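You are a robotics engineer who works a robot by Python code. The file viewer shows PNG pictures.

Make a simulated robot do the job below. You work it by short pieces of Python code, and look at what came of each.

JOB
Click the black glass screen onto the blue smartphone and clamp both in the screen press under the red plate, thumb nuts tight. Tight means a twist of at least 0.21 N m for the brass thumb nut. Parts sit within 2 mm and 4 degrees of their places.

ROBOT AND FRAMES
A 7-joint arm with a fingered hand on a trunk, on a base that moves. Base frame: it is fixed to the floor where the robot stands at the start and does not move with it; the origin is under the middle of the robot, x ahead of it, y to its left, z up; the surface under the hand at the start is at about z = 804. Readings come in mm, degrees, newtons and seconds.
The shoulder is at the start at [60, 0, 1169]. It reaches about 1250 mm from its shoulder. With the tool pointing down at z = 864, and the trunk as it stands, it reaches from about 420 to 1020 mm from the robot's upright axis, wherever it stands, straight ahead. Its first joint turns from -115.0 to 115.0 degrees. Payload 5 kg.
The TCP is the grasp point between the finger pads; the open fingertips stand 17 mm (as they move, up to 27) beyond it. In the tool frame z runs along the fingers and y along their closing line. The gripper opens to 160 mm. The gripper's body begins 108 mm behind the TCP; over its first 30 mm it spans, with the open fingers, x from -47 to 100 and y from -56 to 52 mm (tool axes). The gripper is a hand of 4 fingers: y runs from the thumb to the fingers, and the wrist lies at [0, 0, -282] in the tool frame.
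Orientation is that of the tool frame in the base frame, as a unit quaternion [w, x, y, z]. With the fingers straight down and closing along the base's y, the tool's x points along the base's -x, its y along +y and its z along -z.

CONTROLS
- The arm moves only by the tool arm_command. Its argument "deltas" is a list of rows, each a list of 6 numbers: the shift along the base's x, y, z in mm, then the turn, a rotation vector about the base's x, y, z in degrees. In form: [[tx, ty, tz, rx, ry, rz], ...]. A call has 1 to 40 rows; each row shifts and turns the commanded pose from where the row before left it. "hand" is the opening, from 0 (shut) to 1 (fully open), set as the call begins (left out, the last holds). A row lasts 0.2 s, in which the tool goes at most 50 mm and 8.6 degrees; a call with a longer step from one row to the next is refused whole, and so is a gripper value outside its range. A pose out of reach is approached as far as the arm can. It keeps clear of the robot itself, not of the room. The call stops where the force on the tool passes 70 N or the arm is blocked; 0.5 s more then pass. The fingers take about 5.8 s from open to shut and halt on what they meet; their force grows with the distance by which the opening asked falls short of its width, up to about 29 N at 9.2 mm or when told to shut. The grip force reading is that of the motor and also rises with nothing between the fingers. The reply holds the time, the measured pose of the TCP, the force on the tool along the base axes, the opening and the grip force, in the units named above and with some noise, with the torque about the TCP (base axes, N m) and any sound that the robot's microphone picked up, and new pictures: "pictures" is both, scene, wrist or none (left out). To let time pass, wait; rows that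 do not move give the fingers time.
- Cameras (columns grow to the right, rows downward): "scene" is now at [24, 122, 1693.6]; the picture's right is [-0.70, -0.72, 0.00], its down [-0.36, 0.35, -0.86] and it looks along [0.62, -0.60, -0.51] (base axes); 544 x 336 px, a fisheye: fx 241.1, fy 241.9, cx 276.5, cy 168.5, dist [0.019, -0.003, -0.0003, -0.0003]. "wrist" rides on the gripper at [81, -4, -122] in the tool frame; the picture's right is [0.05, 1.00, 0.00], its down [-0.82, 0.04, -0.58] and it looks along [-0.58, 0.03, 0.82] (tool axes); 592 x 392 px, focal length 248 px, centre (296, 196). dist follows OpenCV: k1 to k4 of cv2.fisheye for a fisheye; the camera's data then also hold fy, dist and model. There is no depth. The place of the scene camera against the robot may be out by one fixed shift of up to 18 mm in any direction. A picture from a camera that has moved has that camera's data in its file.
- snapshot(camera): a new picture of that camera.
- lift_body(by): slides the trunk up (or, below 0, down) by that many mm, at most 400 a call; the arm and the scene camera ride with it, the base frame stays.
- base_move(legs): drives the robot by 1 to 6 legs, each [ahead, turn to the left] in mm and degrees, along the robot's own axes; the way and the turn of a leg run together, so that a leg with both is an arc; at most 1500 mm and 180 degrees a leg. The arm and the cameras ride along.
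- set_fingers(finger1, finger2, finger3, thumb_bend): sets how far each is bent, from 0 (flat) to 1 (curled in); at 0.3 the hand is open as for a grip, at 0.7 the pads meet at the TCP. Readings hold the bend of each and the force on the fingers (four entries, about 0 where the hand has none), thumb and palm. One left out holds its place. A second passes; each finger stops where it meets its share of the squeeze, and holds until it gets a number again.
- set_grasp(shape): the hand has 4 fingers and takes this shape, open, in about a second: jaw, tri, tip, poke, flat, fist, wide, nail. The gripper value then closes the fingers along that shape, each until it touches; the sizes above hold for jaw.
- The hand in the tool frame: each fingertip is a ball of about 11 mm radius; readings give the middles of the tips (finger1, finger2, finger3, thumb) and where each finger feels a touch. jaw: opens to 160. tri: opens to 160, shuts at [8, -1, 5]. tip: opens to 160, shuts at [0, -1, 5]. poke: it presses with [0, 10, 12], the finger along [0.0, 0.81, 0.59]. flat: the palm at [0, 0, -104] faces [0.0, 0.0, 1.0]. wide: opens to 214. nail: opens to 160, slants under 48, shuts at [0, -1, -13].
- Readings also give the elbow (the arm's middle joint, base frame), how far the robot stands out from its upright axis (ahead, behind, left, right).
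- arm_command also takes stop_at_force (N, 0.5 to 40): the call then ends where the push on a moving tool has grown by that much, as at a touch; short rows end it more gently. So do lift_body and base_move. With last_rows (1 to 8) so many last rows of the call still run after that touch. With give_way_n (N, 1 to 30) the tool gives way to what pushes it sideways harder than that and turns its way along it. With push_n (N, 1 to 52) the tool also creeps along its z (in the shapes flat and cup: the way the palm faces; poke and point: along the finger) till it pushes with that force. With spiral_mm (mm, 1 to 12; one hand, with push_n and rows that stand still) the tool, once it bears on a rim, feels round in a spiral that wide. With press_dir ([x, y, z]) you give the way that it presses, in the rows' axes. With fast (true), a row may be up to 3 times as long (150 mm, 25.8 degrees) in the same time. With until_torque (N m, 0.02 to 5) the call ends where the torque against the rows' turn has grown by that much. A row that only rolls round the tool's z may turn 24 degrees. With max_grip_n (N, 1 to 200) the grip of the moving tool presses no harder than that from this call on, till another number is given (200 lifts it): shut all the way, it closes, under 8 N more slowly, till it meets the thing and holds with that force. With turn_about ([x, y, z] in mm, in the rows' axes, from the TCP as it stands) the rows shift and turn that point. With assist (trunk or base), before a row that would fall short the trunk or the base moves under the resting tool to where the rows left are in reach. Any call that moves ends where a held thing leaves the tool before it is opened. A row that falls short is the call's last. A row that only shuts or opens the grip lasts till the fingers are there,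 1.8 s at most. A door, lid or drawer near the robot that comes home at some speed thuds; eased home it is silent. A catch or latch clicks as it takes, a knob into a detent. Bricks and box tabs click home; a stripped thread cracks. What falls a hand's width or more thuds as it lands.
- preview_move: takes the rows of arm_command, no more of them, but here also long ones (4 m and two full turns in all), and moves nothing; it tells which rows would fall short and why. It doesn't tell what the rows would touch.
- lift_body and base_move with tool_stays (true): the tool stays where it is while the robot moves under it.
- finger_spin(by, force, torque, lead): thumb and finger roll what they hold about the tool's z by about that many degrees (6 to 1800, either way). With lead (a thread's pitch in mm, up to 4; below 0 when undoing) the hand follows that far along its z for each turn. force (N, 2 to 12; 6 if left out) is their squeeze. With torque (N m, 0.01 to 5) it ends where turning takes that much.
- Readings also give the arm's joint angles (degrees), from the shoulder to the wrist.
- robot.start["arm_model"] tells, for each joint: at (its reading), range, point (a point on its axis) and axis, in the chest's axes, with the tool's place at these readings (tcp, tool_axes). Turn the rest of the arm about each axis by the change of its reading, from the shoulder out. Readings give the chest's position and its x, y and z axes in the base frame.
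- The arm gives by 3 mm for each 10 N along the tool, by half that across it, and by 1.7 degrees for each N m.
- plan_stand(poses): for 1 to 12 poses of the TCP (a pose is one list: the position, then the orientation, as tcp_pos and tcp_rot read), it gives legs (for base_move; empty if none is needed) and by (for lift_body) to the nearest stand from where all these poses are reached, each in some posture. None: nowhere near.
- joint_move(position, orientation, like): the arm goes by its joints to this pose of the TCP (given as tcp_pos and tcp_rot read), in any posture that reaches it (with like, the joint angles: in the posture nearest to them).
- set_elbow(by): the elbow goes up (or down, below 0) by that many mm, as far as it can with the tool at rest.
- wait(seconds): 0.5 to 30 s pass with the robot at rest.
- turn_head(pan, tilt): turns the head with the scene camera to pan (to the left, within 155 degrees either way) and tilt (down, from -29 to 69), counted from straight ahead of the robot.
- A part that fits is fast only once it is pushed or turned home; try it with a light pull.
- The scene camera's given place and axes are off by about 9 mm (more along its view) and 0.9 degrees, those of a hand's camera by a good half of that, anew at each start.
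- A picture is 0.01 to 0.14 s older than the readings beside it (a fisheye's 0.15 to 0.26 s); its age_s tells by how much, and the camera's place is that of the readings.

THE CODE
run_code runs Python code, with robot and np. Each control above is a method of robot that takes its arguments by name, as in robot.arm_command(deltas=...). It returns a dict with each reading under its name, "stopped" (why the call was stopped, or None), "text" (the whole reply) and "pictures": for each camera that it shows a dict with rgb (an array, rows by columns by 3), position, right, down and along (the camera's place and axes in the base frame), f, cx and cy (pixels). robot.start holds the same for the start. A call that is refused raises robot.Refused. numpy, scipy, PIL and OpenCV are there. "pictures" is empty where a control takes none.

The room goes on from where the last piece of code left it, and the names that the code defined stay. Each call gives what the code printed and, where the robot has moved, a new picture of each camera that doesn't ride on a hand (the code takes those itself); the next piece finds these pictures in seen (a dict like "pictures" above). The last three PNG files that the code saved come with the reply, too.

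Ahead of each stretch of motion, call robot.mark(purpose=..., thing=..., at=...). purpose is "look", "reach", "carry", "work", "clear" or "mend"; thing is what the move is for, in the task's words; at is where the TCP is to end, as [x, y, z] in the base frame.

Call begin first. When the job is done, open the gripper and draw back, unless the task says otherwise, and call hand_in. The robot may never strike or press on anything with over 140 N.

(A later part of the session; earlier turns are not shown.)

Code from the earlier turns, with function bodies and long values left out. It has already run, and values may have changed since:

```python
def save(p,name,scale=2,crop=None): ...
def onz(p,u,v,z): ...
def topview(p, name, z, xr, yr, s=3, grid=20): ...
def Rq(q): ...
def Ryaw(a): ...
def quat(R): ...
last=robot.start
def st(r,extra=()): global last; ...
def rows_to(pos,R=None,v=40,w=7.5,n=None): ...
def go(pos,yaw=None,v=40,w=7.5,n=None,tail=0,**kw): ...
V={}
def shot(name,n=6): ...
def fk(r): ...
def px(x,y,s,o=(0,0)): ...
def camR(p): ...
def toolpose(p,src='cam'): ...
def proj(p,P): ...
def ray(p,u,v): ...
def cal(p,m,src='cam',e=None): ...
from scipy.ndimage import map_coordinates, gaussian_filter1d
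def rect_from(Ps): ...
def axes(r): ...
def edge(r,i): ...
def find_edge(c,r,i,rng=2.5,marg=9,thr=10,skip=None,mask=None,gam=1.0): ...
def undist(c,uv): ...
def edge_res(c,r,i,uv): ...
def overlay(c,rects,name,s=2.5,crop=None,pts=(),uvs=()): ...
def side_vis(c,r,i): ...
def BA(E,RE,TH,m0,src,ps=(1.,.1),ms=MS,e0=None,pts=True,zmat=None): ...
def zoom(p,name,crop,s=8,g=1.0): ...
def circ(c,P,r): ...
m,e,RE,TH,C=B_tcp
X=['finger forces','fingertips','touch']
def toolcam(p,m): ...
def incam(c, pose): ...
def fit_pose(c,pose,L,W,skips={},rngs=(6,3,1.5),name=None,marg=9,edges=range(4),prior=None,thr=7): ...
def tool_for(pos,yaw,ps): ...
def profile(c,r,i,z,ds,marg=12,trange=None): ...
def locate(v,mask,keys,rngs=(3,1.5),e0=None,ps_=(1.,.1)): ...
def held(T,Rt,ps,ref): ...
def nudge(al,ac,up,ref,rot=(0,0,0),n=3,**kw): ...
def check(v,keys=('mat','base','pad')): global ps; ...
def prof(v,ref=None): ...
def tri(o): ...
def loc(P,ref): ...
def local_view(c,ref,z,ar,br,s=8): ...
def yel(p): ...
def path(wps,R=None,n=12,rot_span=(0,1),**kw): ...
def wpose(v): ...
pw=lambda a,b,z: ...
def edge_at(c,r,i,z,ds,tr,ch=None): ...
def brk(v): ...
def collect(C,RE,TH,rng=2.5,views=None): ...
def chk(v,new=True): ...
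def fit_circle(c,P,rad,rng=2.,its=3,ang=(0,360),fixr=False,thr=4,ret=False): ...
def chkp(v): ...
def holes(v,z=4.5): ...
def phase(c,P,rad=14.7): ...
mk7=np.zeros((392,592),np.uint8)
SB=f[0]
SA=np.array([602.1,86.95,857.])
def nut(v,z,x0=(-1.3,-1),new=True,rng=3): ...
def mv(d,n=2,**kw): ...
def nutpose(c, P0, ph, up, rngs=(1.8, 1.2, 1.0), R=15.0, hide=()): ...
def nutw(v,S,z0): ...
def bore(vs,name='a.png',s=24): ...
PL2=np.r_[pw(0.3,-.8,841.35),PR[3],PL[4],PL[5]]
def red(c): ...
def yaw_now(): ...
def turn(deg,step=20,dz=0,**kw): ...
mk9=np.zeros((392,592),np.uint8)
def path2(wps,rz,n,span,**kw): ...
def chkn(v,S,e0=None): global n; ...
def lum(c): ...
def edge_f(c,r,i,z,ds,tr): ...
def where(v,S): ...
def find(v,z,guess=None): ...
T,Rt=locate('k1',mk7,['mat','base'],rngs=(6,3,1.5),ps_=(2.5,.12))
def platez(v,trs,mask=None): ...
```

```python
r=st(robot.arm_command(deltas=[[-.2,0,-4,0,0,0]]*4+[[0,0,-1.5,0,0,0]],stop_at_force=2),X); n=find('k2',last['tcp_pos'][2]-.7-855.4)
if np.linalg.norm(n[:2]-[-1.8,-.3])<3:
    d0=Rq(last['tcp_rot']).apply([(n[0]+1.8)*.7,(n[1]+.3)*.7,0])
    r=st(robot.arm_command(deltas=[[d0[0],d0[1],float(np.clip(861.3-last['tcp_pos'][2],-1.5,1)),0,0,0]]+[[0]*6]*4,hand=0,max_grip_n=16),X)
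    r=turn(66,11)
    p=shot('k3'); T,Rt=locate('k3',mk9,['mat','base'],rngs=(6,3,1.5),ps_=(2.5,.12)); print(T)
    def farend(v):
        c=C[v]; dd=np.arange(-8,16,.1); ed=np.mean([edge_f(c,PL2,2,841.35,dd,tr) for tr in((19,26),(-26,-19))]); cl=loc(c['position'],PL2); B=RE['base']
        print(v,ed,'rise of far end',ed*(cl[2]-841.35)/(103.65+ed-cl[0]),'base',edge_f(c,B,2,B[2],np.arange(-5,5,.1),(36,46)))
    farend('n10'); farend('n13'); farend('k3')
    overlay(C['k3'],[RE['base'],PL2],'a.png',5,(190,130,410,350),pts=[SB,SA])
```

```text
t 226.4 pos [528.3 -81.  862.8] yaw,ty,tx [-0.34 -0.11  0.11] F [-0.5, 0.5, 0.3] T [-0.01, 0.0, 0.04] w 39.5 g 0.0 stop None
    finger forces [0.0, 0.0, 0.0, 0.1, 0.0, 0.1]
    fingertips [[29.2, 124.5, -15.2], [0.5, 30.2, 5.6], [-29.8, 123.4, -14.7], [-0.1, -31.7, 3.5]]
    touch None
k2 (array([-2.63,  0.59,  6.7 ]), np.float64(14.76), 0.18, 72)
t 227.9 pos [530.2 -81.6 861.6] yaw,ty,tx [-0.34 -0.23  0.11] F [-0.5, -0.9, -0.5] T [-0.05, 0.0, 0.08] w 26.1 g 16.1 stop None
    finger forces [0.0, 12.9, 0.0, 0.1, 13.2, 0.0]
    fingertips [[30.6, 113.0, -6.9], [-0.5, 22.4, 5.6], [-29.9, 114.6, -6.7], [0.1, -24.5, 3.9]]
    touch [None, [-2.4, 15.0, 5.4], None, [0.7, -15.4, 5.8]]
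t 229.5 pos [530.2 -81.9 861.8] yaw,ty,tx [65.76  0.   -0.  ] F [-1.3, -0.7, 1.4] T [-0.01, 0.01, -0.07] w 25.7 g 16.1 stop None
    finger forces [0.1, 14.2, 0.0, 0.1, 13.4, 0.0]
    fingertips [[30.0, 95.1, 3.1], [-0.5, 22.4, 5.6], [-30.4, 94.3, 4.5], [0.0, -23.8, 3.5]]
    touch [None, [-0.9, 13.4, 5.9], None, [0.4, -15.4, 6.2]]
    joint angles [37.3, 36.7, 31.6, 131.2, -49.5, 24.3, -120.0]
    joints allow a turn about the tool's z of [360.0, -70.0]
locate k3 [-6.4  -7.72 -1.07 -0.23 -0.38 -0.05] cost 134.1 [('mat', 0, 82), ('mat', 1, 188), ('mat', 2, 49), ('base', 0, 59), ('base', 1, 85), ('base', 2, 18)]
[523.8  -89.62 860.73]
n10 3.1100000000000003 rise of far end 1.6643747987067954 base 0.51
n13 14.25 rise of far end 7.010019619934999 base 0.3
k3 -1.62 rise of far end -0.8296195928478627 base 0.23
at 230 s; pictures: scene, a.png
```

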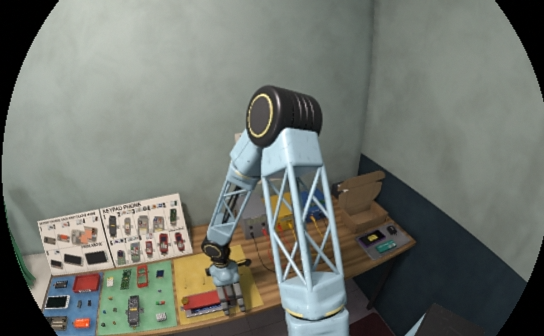

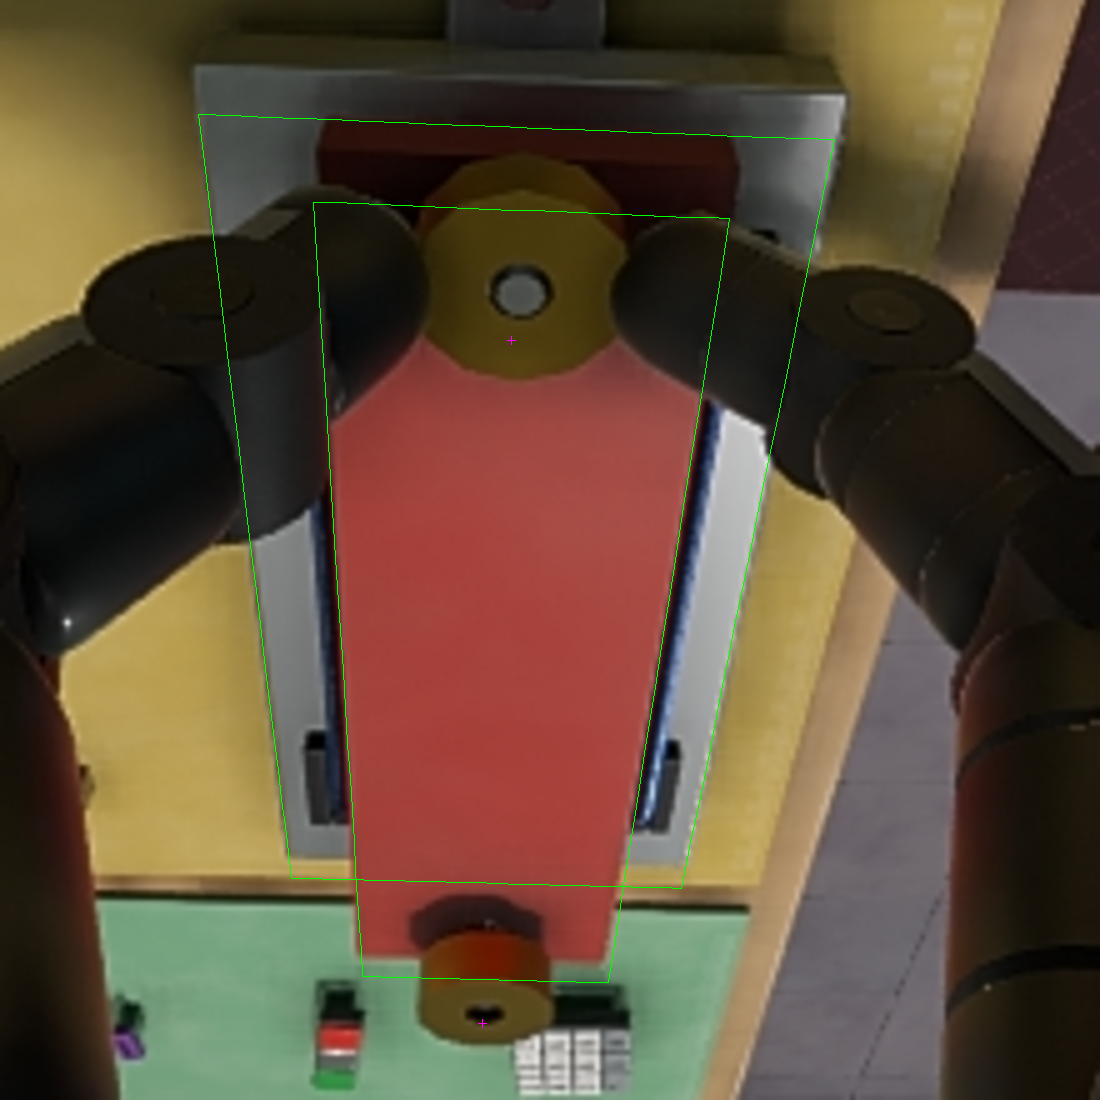

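```python
T,Rt=locate('k3',mk9,['mat','base'],rngs=(3,1.5,1.5),e0=np.array([-2,0,-.7,0,0,0]),ps_=(2.5,.12)); print(T); farend('k3')
overlay(C['k3'],[RE['base'],PL2],'a.png',5,(190,130,410,350),pts=[SB,SA]); zoom(V['k3'],'b.png',(245,285,330,345),14,.7)
c=C['k3']; P=onz(c,*px(484,1015,5,(190,130)),857); d=P-c['position']; t=((SA-c['position'])[:2]@d[:2])/(d[:2]@d[:2]); print('nut A top',c['position']+t*d)
bore(['n11','n14','k3'],'c.png',20)
```

```text
locate k3 [-2.96 -0.22 -1.1   0.01 -0.35 -0.09] cost 81.3 [('mat', 0, 80), ('mat', 1, 187), ('mat', 2, 72), ('base', 0, 65), ('base', 1, 90), ('base', 2, 19)]
[527.24 -82.12 860.7 ]
k3 4.640000000000001 rise of far end 2.382997478994261 base 0.98
nut A top [602.23  86.9  859.77]
n11 [-2.15 -0.3   4.3 ]
n14 [-1.66  1.18  4.3 ]
k3 [-1.22 -0.01  4.3 ]
at 230 s; pictures: a.png, b.png, c.png
```

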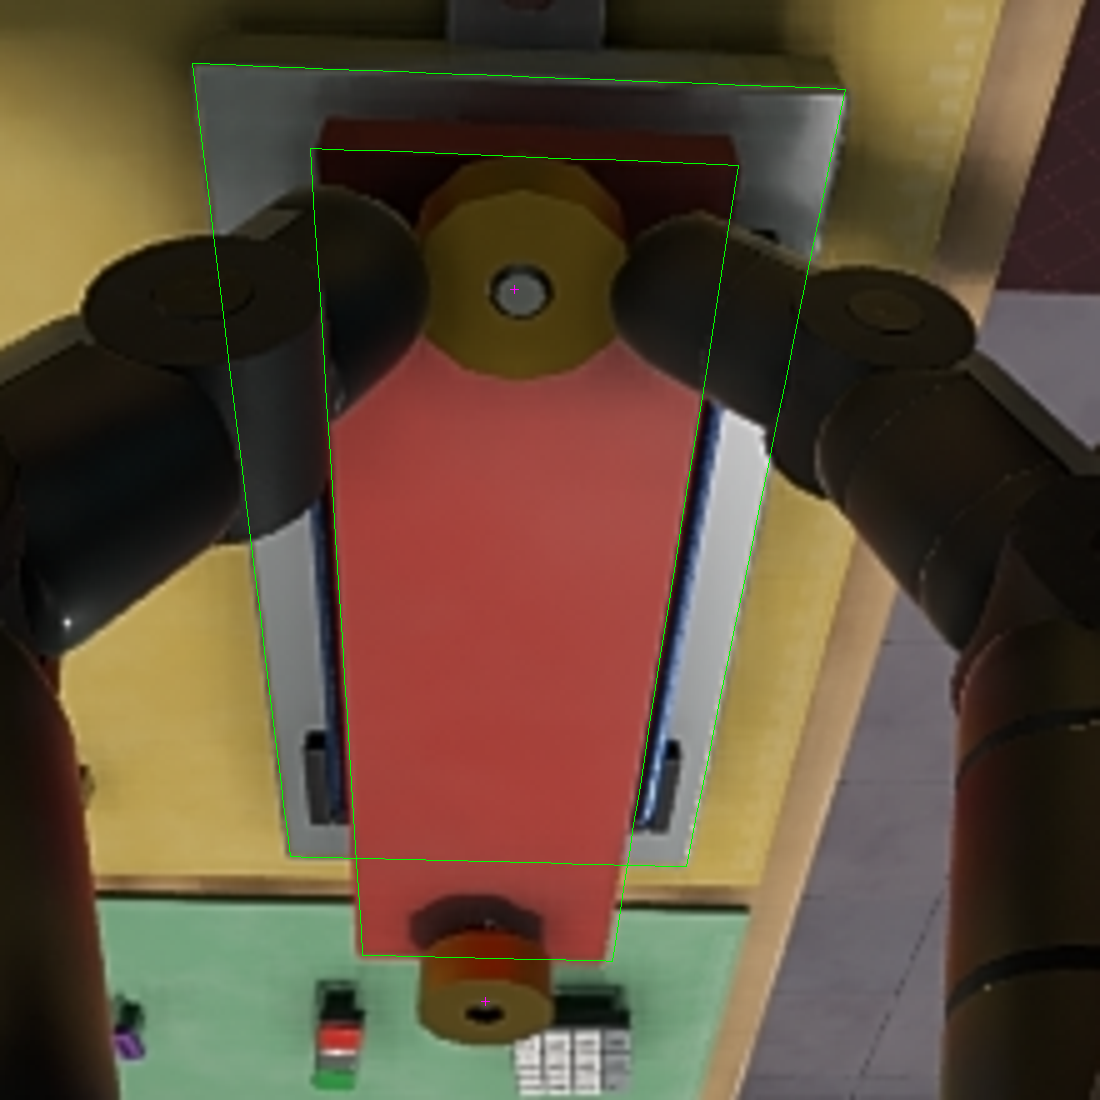

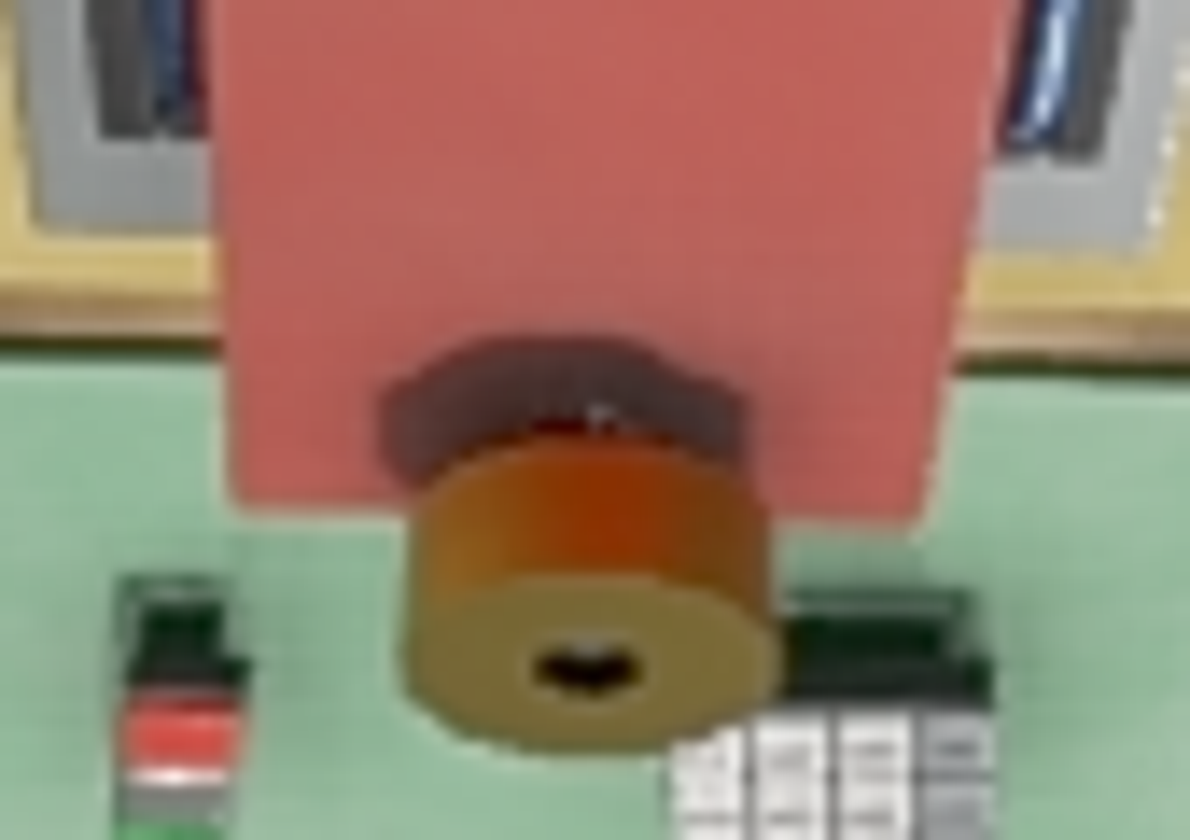

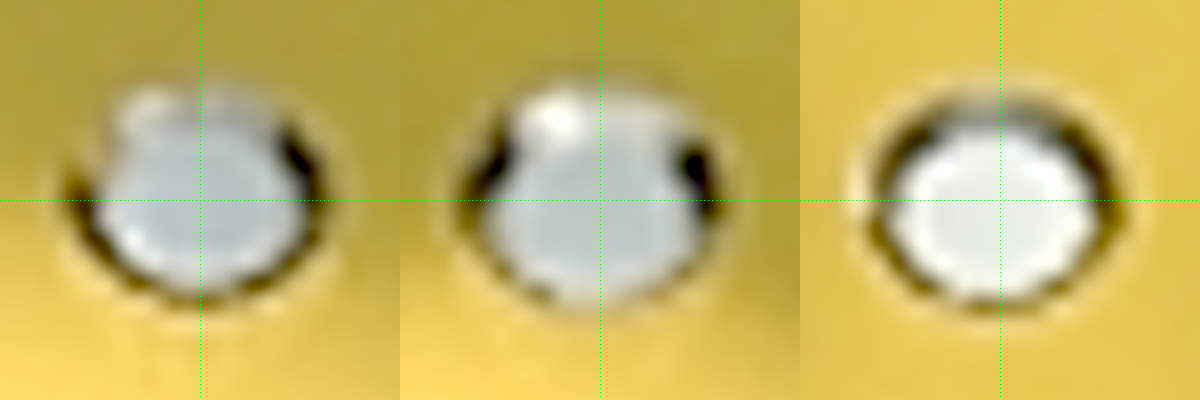

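```python
r=st(robot.arm_command(deltas=[[0]*6],hand=0.245))
robot.mark(purpose='reach',thing='brass thumb nut',at=[602,88,864])
path([[530.5,-81,884],[555,-22,898],[596,74,895],[602.3,88.3,883]],66.3,n=10)
T,Rt,o=where('m13',SA); n=find('m13b',T[2]-859.7)
d0=Rq(last['tcp_rot']).apply([(n[0]+1.5)*.8,(n[1]-.2)*.8,0]); print(d0)
if np.linalg.norm(d0)<4:
    dz=(863.3-T[2]); r=st(robot.arm_command(deltas=[[d0[0]/2,d0[1]/2,dz/5,0,0,0]]*2+[[0,0,dz/5,0,0,0]]*3,stop_at_force=2),X)
    T,Rt,o=where('m14',SA); n=find('m14b',T[2]-859.7)
```

```text
t 231.2 pos [530.4 -82.1 861.3] yaw,ty,tx [65.5  -0.1   0.06] F [-0.4, 0.5, -0.5] T [0.01, 0.0, 0.0] w 40.0 g 0.0 stop None
t 233.8 pos [600.9  88.8 882.6] yaw,ty,tx [66.33  0.03 -0.16] F [-0.7, 0.2, 0.2] T [0.0, 0.03, 0.03] w 39.9 g 0.1 stop None
locate m13 [-0.39 -2.48 -0.17  0.05 -0.05  0.2 ] cost 74.5 [('mat', 1, 124), ('mat', 2, 97), ('base', 0, 106), ('base', 1, 113), ('base', 2, 29), ('br', 0, 26), ('br', 1, 25), ('br', 2, 7), ('br', 2, 8)]
TCP [600.51  86.32 882.43] stud in tool [-1.25 -1.18 25.43]
plate z 840.9
m13b (array([-1.18, -1.07, 22.73]), np.float64(14.71), 0.22, 72)
[ 0.83 -0.64  0.  ]
t 235.2 pos [601.4  90.1 864.7] yaw,ty,tx [66.33  0.03 -0.16] F [-0.6, -0.7, 0.3] T [0.01, 0.01, 0.04] w 39.9 g 0.0 stop None
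    finger forces [0.1, 0.0, 0.0, 0.1, 0.1, 0.0]
    fingertips [[30.4, 122.7, -13.4], [0.1, 30.0, 6.2], [-29.9, 125.0, -14.9], [0.4, -33.5, 4.4]]
    touch None
locate m14 [-0.56 -2.97 -0.81  0.06 -0.13  0.21] cost 91.8 [('mat', 1, 125), ('mat', 2, 129), ('base', 0, 114), ('base', 1, 121), ('br', 0, 30), ('br', 1, 29), ('br', 2, 9), ('br', 2, 7)]
TCP [600.84  87.13 863.89] stud in tool [-0.35 -1.21  6.9 ]
plate z 840.71
m14b (array([-0.25, -0.97,  4.19]), np.float64(14.78), 0.35, 72)
at 235 s; pictures: scene, a.png
```

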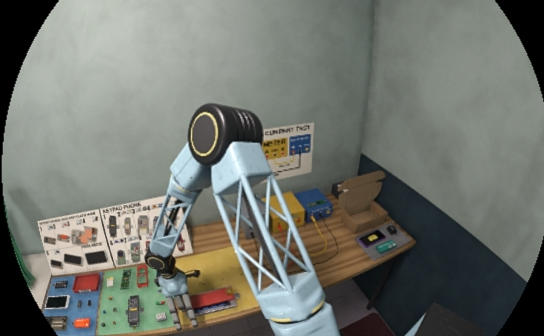

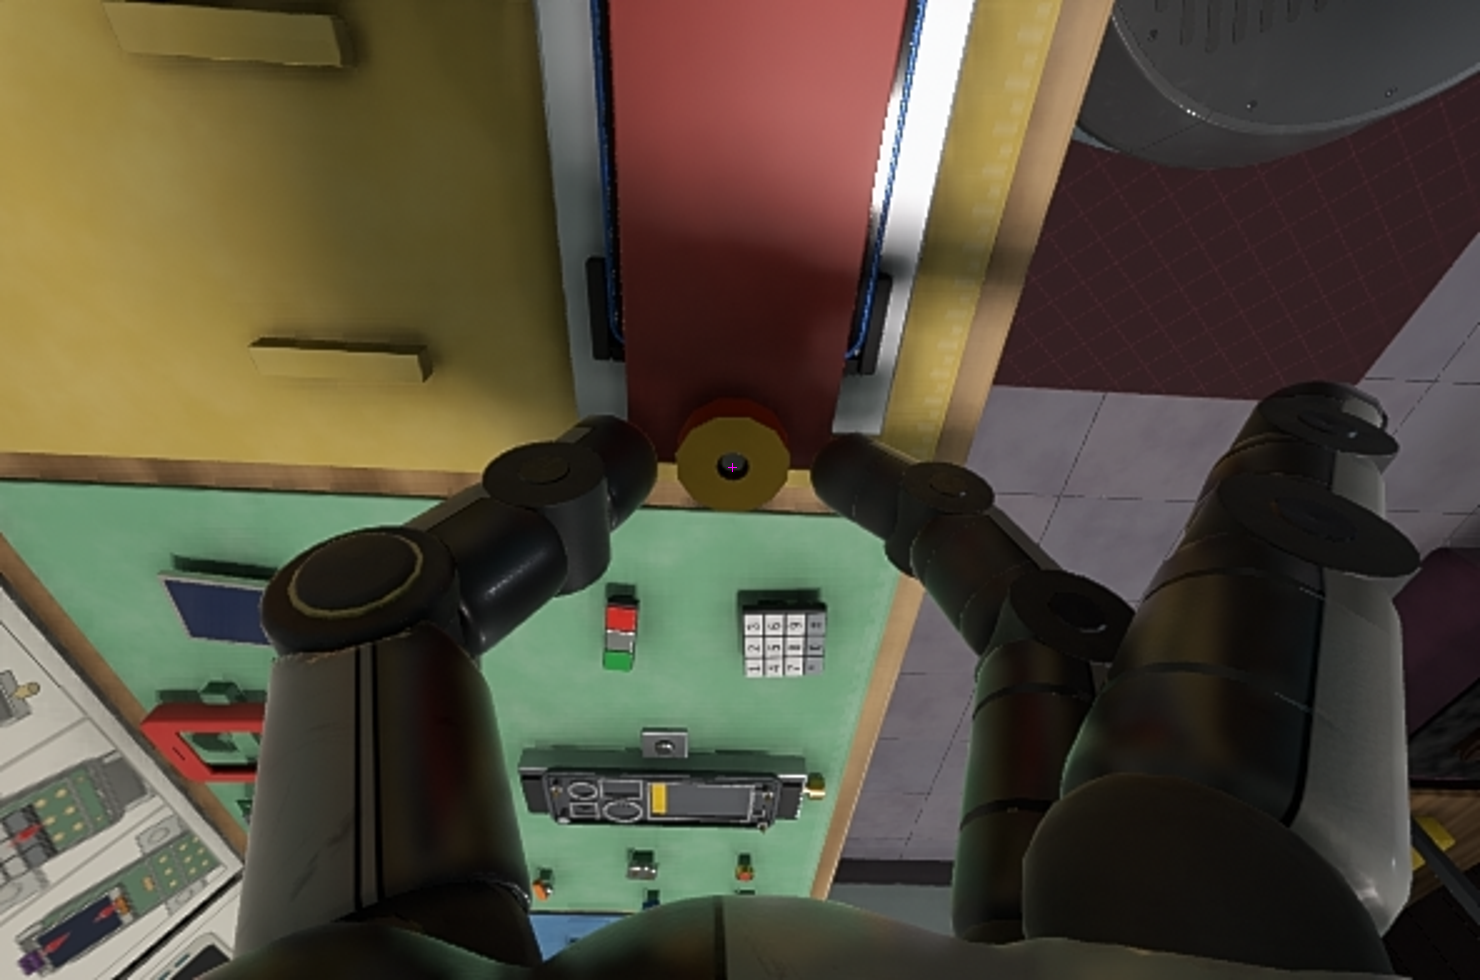

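```python
robot.mark(purpose='work',thing='brass thumb nut',at=[602,88,862])
def pinch(f,d=(0,0,0)):
    r=st(robot.arm_command(deltas=[[float(x) for x in d]+[0,0,0]]+([[0]*6]*3 if np.any(d) else []),hand=0,max_grip_n=f),X)
    if r['grip_force']<.7*f: r=st(robot.arm_command(deltas=[[0]*6]*2),X)
    return r
pinch(9,(.5,-.7,-.3)); r=turn(-360,20,dz=-1.0,until_torque=0.12)
T,Rt,o=where('m15',SA)
if r['stopped'] is None:
    st(robot.arm_command(deltas=[[0]*6],hand=0.245)); turn(360,22.5)
    T,Rt,o=where('m16',SA); d0=Rt.apply([(o[0]+1)*.7,o[1]*.7,0]); d0[2]=np.clip(862.7-T[2],-1.5,1.5)*.8
    pinch(9,d0); r=turn(-360,20,dz=-.8,until_torque=0.12); T,Rt,o=where('m17',SA); bore(['m14','m15','m17'],'a.png',20)
```

```text
t 237.3 pos [602.8  88.7 863.7] yaw,ty,tx [66.33  0.03 -0.16] F [0.4, 0.6, -0.6] T [-0.02, 0.03, -0.06] w 24.4 g 9.0 stop None
    finger forces [0.0, 8.4, 0.0, 0.1, 8.5, 0.1]
    fingertips [[30.5, 100.7, 2.6], [-0.5, 22.1, 6.3], [-30.1, 104.2, 1.2], [0.3, -24.5, 3.9]]
    touch [None, [0.9, 14.5, 5.3], None, [-1.3, -14.7, 3.6]]
t 241.5 pos [601.8  89.5 863.7] yaw,ty,tx [65.66  0.1  -0.06] F [0.6, -5.0, 0.2] T [-0.03, 0.02, 0.04] w 25.4 g 9.0 stop None
    finger forces [0.0, 7.1, 0.1, 0.0, 9.7, 0.1]
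    fingertips [[30.4, 95.2, 4.7], [-0.5, 22.1, 6.3], [-29.8, 93.9, 4.0], [0.3, -24.5, 3.9]]
    touch [None, [-0.7, 14.2, 5.4], None, [-0.8, -14.8, 4.3]]
    joint angles [-47.6, 47.9, -47.7, 120.8, 59.7, 39.5, 162.5]
    joints allow a turn about the tool's z of [20.0, -360.0]
locate m15 [-0.41 -3.16 -1.66  0.02 -0.09  0.25] cost 83.0 [('mat', 1, 125), ('mat', 2, 126), ('base', 0, 112), ('base', 1, 120), ('br', 0, 30), ('br', 1, 30), ('br', 2, 9), ('br', 2, 9)]
TCP [601.39  86.34 862.04] stud in tool [-0.86 -0.4   5.04]
plate z 840.77
t 244.3 pos [601.9  89.3 863.8] yaw,ty,tx [65.35  0.03 -0.16] F [0.0, 0.2, -0.6] T [0.03, -0.03, -0.04] w 39.6 g 0.1 stop None
t 249.0 pos [601.9  89.7 863.6] yaw,ty,tx [66.33 -0.03  0.16] F [-0.1, 0.2, -0.2] T [-0.04, 0.02, -0.05] w 39.7 g 0.1 stop None
    finger forces [0.0, 0.0, 0.0, 0.0, 0.0, 0.0]
    fingertips [[29.7, 124.0, -14.6], [0.6, 30.2, 5.2], [-30.1, 123.7, -15.1], [0.2, -31.8, 3.9]]
    touch None
    joint angles [19.9, 42.1, 35.4, 120.9, -47.3, 31.7, -105.8]
    joints allow a turn about the tool's z of [360.0, -80.0]
locate m16 [-0.87 -3.41 -2.51  0.09 -0.14  0.13] cost 86.8 [('mat', 1, 125), ('mat', 2, 140), ('base', 0, 115), ('base', 1, 122), ('br', 0, 30), ('br', 1, 30), ('br', 2, 9), ('br', 2, 9)]
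TCP [601.03  86.29 861.09] stud in tool [-1.01 -0.72  4.09]
plate z 840.57
t 250.9 pos [603.   88.5 864. ] yaw,ty,tx [66.33  0.06  0.1 ] F [-2.5, 1.5, 0.8] T [0.03, 0.02, 0.0] w 26.2 g 8.7 stop None
    finger forces [0.0, 8.2, 0.0, 0.0, 4.9, 0.1]
    fingertips [[30.2, 103.7, 0.3], [-0.3, 22.2, 6.1], [-30.3, 105.0, 0.4], [0.4, -26.0, 2.1]]
    touch [None, [0.6, 14.6, 5.1], None, [-1.3, -14.5, 6.1]]
t 255.0 pos [602.1  88.5 864.8] yaw,ty,tx [65.92 -0.29  0.19] F [-4.1, -1.8, 0.5] T [-0.01, -0.02, -0.01] w 24.4 g 9.3 stop None
    finger forces [0.0, 7.4, 0.0, 0.0, 4.4, 0.1]
    fingertips [[30.2, 95.5, 3.7], [0.3, 23.3, 7.2], [-29.4, 95.0, 5.3], [-0.3, -24.5, 2.5]]
    touch [None, [-0.2, 15.1, 6.8], None, [0.9, -14.2, 6.7]]
    joint angles [-47.4, 47.4, -47.3, 121.0, 59.5, 39.0, 162.5]
    joints allow a turn about the tool's z of [20.0, -360.0]
locate m17 [-0.38 -2.88 -0.85 -0.04 -0.02  0.14] cost 77.0 [('mat', 1, 126), ('mat', 2, 110), ('base', 0, 113), ('base', 1, 121), ('br', 0, 30), ('br', 1, 29), ('br', 2, 9), ('br', 2, 9)]
TCP [601.72  85.62 863.95] stud in tool [-1.34  0.22  6.95]
plate z 840.53
m14 [-0.31 -0.97  4.3 ]
m15 [-1.57 -0.28  4.3 ]
m17 [0.04 0.19 4.3 ]
at 255 s; pictures: scene, a.png
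```

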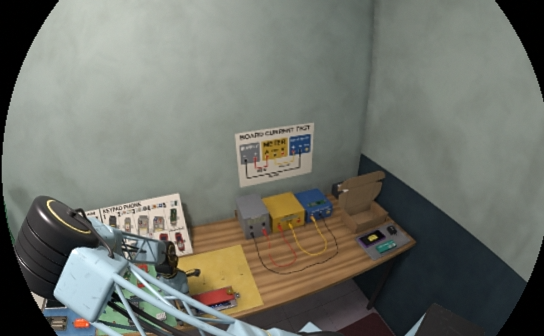

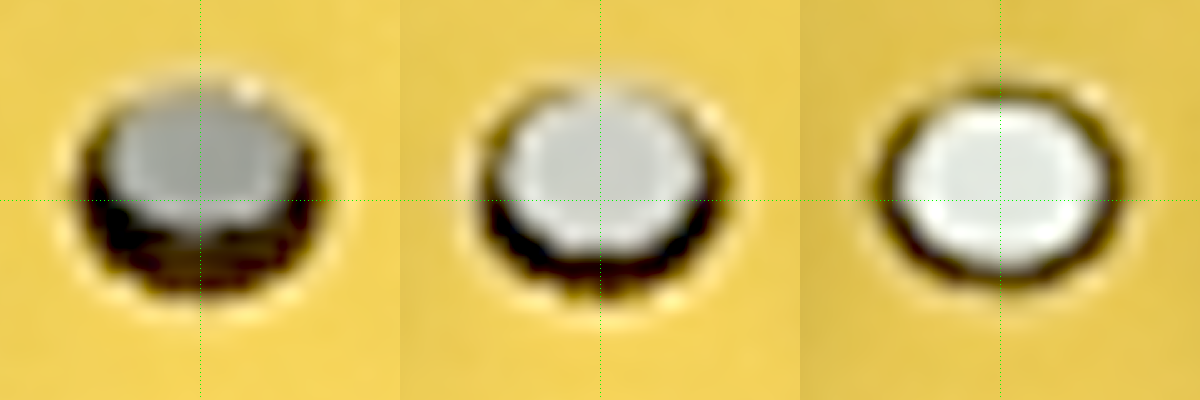

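```python
st(robot.arm_command(deltas=[[0]*6],hand=0.245)); turn(400,22.5,dz=-1.2)
p=shot('m18'); T,Rt=locate('m18',mk7,['mat','base','br'],rngs=(4,2,1.5),e0=np.array([-.6,-3,-1.5,0,0,0]),ps_=(2.5,.12)); o=Rt.inv().apply(SA-T); print(T,o); n=find('m18b',T[2]-857.3)
d0=Rt.apply([np.clip((n[0]+1)*.6,-1.5,1.5),np.clip(n[1]*.6,-1.5,1.5),0]); d0[2]=np.clip(861.0-T[2],-1.5,1.)*.8; print(d0)
pinch(24,d0); r=turn(-400,12.5,dz=-.3,until_torque=0.14)
p=shot('m19'); bore(['m17','m19']); save(p,'b.png',2)
```

```text
t 256.9 pos [602.4  89.  864.6] yaw,ty,tx [66.08 -0.29  0.19] F [-0.4, -0.4, -0.1] T [0.0, 0.02, 0.02] w 41.5 g 0.1 stop None
t 261.1 pos [602.4  88.8 862.6] yaw,ty,tx [106.58  -0.12  -0.23] F [-0.1, -0.2, 0.2] T [-0.01, 0.05, -0.03] w 39.4 g 0.1 stop None
    finger forces [0.1, 0.0, 0.0, 0.0, 0.0, 0.0]
    fingertips [[30.0, 124.9, -15.2], [0.5, 30.0, 6.1], [-30.1, 125.0, -14.9], [0.5, -32.2, 2.9]]
    touch None
    joint angles [26.2, 45.8, 43.8, 120.8, -56.3, 36.8, -138.8]
    joints allow a turn about the tool's z of [360.0, -40.0]
locate m18 [ 0.91 -3.14 -1.21  0.11  0.1   0.11] cost 69.8 [('mat', 1, 167), ('mat', 2, 174), ('base', 1, 198), ('base', 2, 21), ('br', 0, 30), ('br', 1, 8), ('br', 1, 40), ('br', 2, 15)]
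[603.31  85.66 861.39] [-1.59  0.79  4.39]
m18b (array([-1.47,  0.73,  4.09]), np.float64(14.73), 0.21, 72)
[-0.5   0.14 -0.31]
t 263.1 pos [604.3  88.6 862.7] yaw,ty,tx [106.01  -0.09  -0.07] F [0.2, 1.2, 0.0] T [0.01, -0.01, -0.02] w 23.2 g 23.7 stop None
    finger forces [0.0, 21.7, 0.0, 0.0, 22.5, 0.1]
    fingertips [[30.3, 99.7, 2.8], [-0.3, 22.1, 5.6], [-29.8, 99.8, 3.3], [0.0, -22.6, 4.6]]
    touch [None, [0.0, 15.3, 7.1], None, [0.1, -12.3, 3.3]]
t 270.3 pos [602.5  88.1 861.3] yaw,ty,tx [66.9  -0.    0.41] F [-0.8, -2.4, -0.1] T [-0.05, 0.02, 0.22] w 23.2 g 23.9 stop stopped in row 32: the torque grew by the amount asked; the commanded pose is now the measured one
    finger forces [0.0, 23.4, 0.0, 0.0, 23.5, 0.0]
    fingertips [[29.8, 97.5, 3.4], [-0.3, 22.1, 5.6], [-29.6, 94.8, 3.6], [0.0, -22.6, 4.6]]
    touch [None, [-0.1, 14.4, 6.1], None, [0.9, -13.5, 5.1]]
    joint angles [-46.4, 47.4, -46.2, 120.8, 59.2, 38.5, 161.6]
    joints allow a turn about the tool's z of [20.0, -360.0]
    heard snap
m17 [0.04 0.19 4.3 ]
m19 [-0.8   0.61  4.3 ]
at 270 s; pictures: scene, a.png, b.png
```

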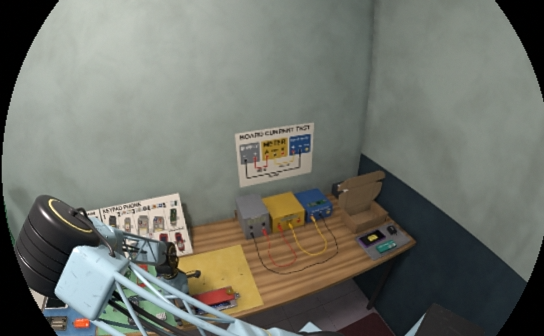

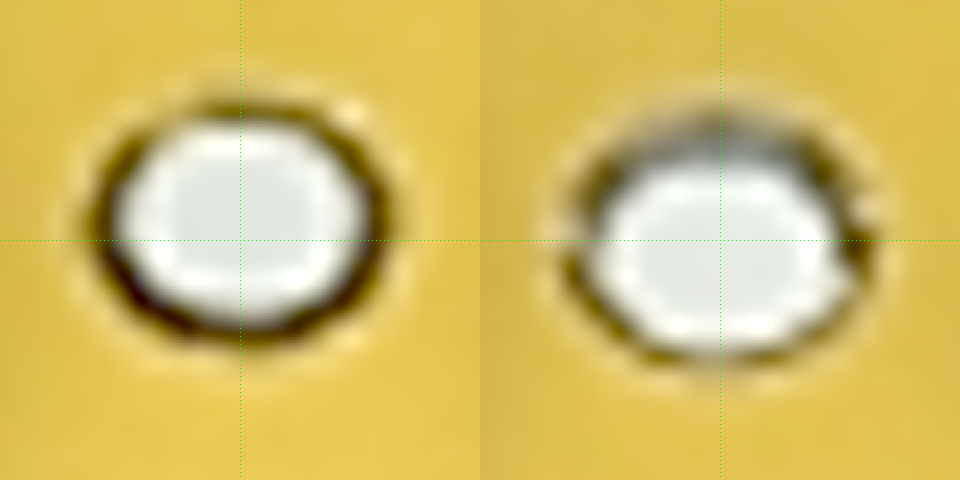

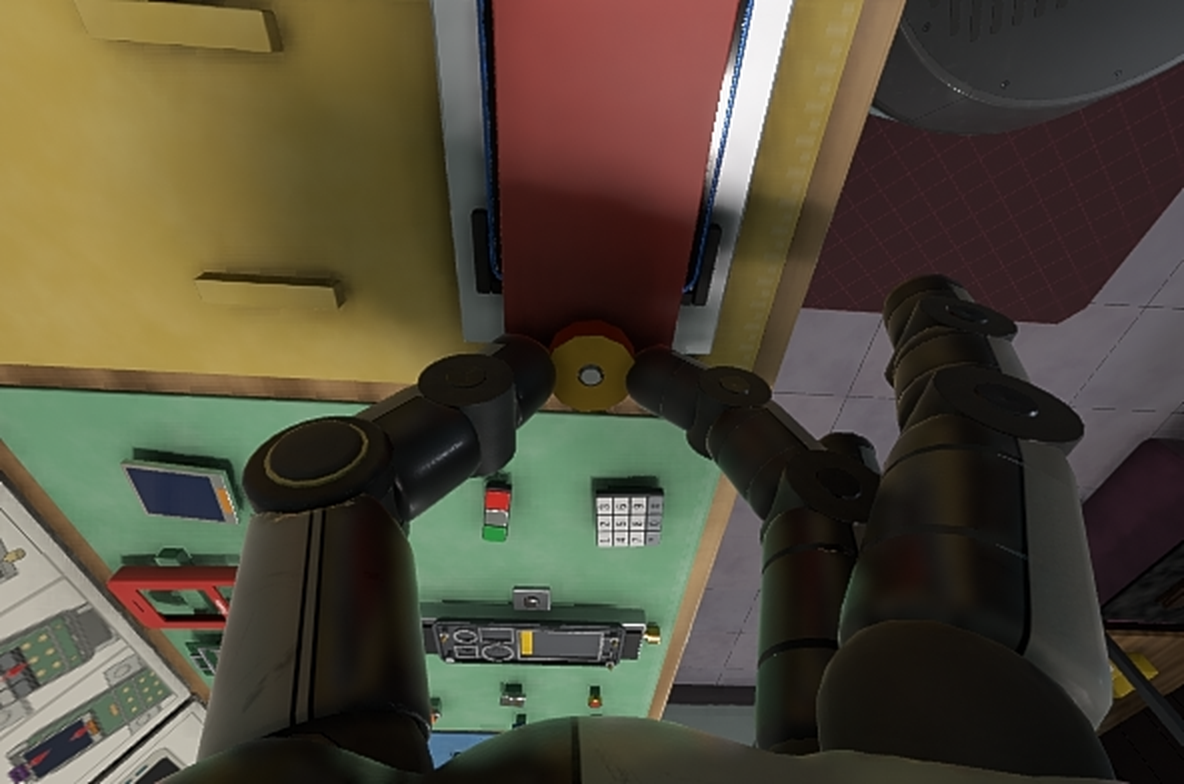

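```python
r=turn(-6,1.5)
if r['ft_torque'][2]<.28: r=turn(-6,1.5)
print(r['text'].split('\n')[3:6]); p=shot('m20'); print(phase(toolcam(V['m19'],m),np.array([-.8,.6,4.3])),phase(toolcam(p,m),np.array([-.8,.6,4.3])))
```

```text
t 271.4 pos [602.5  87.9 861.4] yaw,ty,tx [61.59  0.18  0.3 ] F [-0.5, -2.3, -0.2] T [0.0, 0.02, 0.26] w 23.2 g 23.9 stop None
    finger forces [0.0, 23.5, 0.0, 0.0, 23.5, 0.0]
    fingertips [[29.8, 97.5, 3.4], [-0.3, 22.1, 5.6], [-29.6, 94.8, 3.6], [0.0, -22.6, 4.6]]
    touch [None, [-0.7, 14.7, 6.0], None, [0.9, -14.3, 5.2]]
    joint angles [-47.1, 47.9, -47.2, 120.7, 59.9, 39.4, 166.5]
    joints allow a turn about the tool's z of [10.0, -360.0]
t 272.6 pos [602.5  87.9 861.4] yaw,ty,tx [55.28 -0.05  0.15] F [-0.4, -3.0, 0.5] T [-0.01, 0.02, 0.26] w 23.2 g 24.0 stop None
    finger forces [0.0, 23.1, 0.0, 0.0, 24.5, 0.1]
    fingertips [[29.8, 97.5, 3.4], [-0.3, 22.1, 5.6], [-29.6, 94.8, 3.6], [0.0, -22.6, 4.6]]
    touch [None, [-0.8, 14.8, 5.5], None, [1.5, -14.0, 5.2]]
    joint angles [-49.0, 49.4, -49.8, 120.8, 62.4, 41.1, 171.1]
    joints allow a turn about the tool's z of [10.0, -360.0]
['ft_force: [-0.4, -3.0, 0.5]', 'ft_torque: [-0.01, 0.02, 0.26]', 'gripper_width: 23.2']
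(np.float64(4.2), np.float64(0.21)) (np.float64(4.2), np.float64(0.17))
at 273 s; pictures: scene
```

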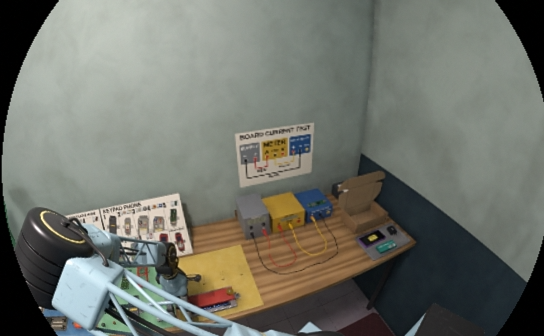

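```python
robot.mark(purpose='clear',thing='brass thumb nut',at=[602,88,885])
st(robot.arm_command(deltas=[[0]*6],hand=0.245))
st(robot.arm_command(deltas=[[0,0,6,0,0,4],[0,0,10,0,0,8],[0,0,9,0,0,8]]))
robot.mark(purpose='reach',thing='brass thumb nut',at=[529.5,-81.5,861.5])
path([[585,48,898],[535,-68,894],[529.3,-81.5,881]],-150.,n=16)
n=find('k4',last['tcp_pos'][2]-.7-856.2)
d0=Rq(last['tcp_rot']).apply([(n[0]+1.3)*.8,(n[1])*.8,0]); print(d0)
if np.linalg.norm(d0)<4:
    dz=(862.3-last['tcp_pos'][2]); r=st(robot.arm_command(deltas=[[d0[0]/2,d0[1]/2,dz/5,0,0,0]]*2+[[0,0,dz/5,0,0,0]]*3,stop_at_force=2),X+["joints allow a turn about the tool's z of"])
    n=find('k5',last['tcp_pos'][2]-.7-856.2)
```

```text
t 274.1 pos [603.4  88.1 861. ] yaw,ty,tx [54.77  0.    0.26] F [0.0, 0.8, 0.1] T [-0.04, -0.01, 0.01] w 41.0 g 0.1 stop None
t 275.1 pos [602.7  88.1 886.7] yaw,ty,tx [75.05  0.12  0.34] F [0.0, -0.1, -0.3] T [0.01, 0.0, -0.01] w 40.7 g 0.0 stop None
t 278.7 pos [529.2 -80.6 881.9] yaw,ty,tx [-149.98   -0.11    0.03] F [-1.0, -0.1, -0.8] T [0.03, 0.03, 0.0] w 40.7 g 0.1 stop None
k4 (array([-2.33,  0.05, 25.  ]), np.float64(14.77), 0.25, 72)
[-0.7  -0.44 -0.  ]
t 280.1 pos [528.6 -80.9 860.5] yaw,ty,tx [-150.34   -0.08    0.14] F [0.0, -0.1, 0.0] T [0.0, 0.03, -0.01] w 40.7 g 0.1 stop None
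    finger forces [0.0, 0.0, 0.1, 0.1, 0.0, 0.1]
    fingertips [[29.7, 124.0, -14.6], [-0.2, 29.8, 5.7], [-29.8, 122.1, -11.9], [0.1, -33.0, 3.8]]
    touch None
    joints allow a turn about the tool's z of [190.0, -290.0]
k5 (array([-0.16,  0.26,  3.6 ]), np.float64(14.58), 0.27, 72)
at 280 s; pictures: scene, a.png
```

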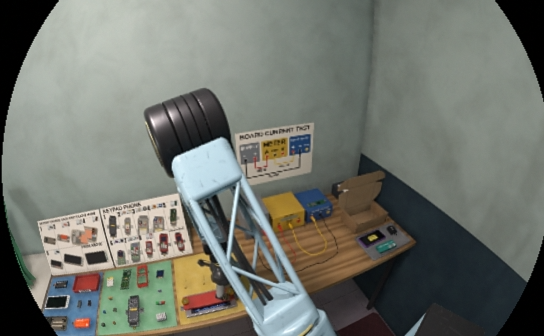

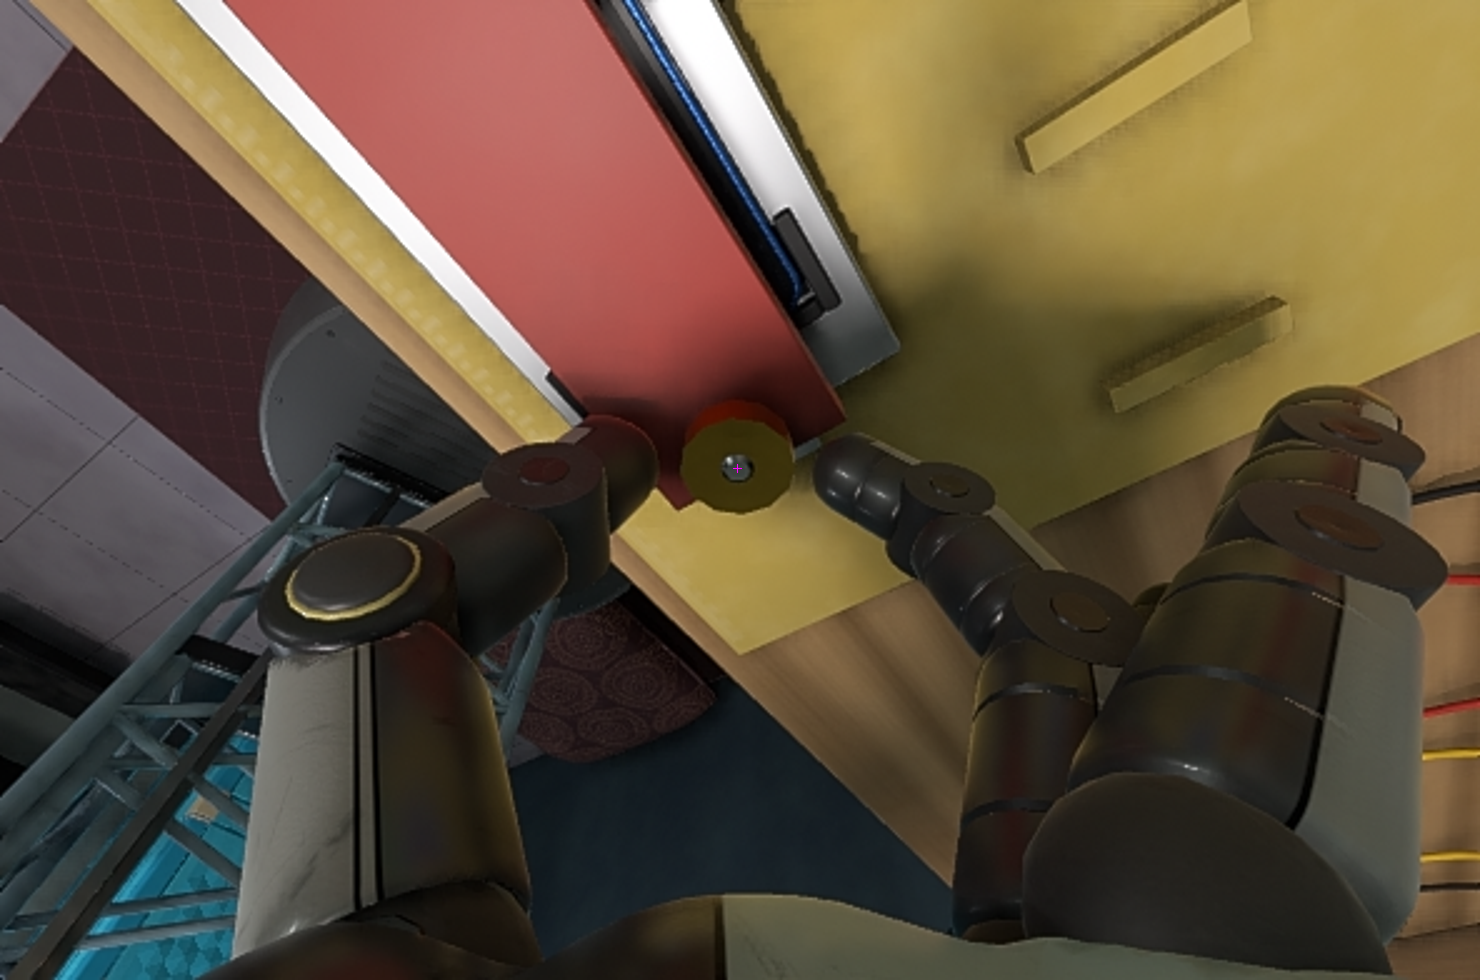

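```python
robot.mark(purpose='work',thing='brass thumb nut',at=[529,-81,860.5])
pinch(26); p=shot('k6')
r=turn(-130,4,until_torque=0.25); p=shot('k7')
def ph(v):
    c=toolcam(V[v],m); f=fit_circle(c,[-1,0,4.3],14.7,2.5,its=4); return phase(c,f[0])
print(ph('k6'),ph('k7')); bore(['k6','k7']); save(p,'b.png',2)
```

```text
t 281.8 pos [528.6 -81.  860.5] yaw,ty,tx [-149.98    0.06    0.22] F [0.0, -0.1, -0.7] T [0.05, 0.03, 0.09] w 27.0 g 26.4 stop None
    finger forces [0.1, 22.4, 0.1, 0.0, 22.0, 0.1]
    fingertips [[29.8, 112.1, -4.7], [-0.4, 22.6, 6.2], [-30.7, 107.9, -1.9], [0.4, -23.2, 2.9]]
    touch [None, [-0.6, 15.2, 5.3], None, [1.3, -13.3, 5.2]]
t 288.2 pos [528.3 -83.6 867.2] yaw,ty,tx [146.54  -0.46   0.34] F [-5.0, -1.8, 3.8] T [-0.01, 0.05, 0.11] w 20.6 g 26.0 stop stopped in row 17: the torque grew by the amount asked; the commanded pose is now the measured one
    finger forces [0.0, 22.7, 0.0, 0.0, 27.4, 0.0]
    fingertips [[29.5, 96.0, 4.0], [-0.5, 14.7, 3.6], [-29.7, 106.7, -0.6], [0.2, -15.6, 1.0]]
    touch [None, [-2.3, 12.4, 13.6], None, [1.1, -16.9, 14.0]]
    joint angles [-14.6, 34.9, -28.7, 131.5, 45.5, 23.1, 70.8]
    joints allow a turn about the tool's z of [120.0, -350.0]
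(np.float64(25.8), np.float64(0.15)) (np.float64(7.7), np.float64(0.1))
k6 [-0.91  0.04  4.3 ]
k7 [ 0.6  -4.27  4.3 ]
at 288 s; pictures: scene, a.png, b.png
```

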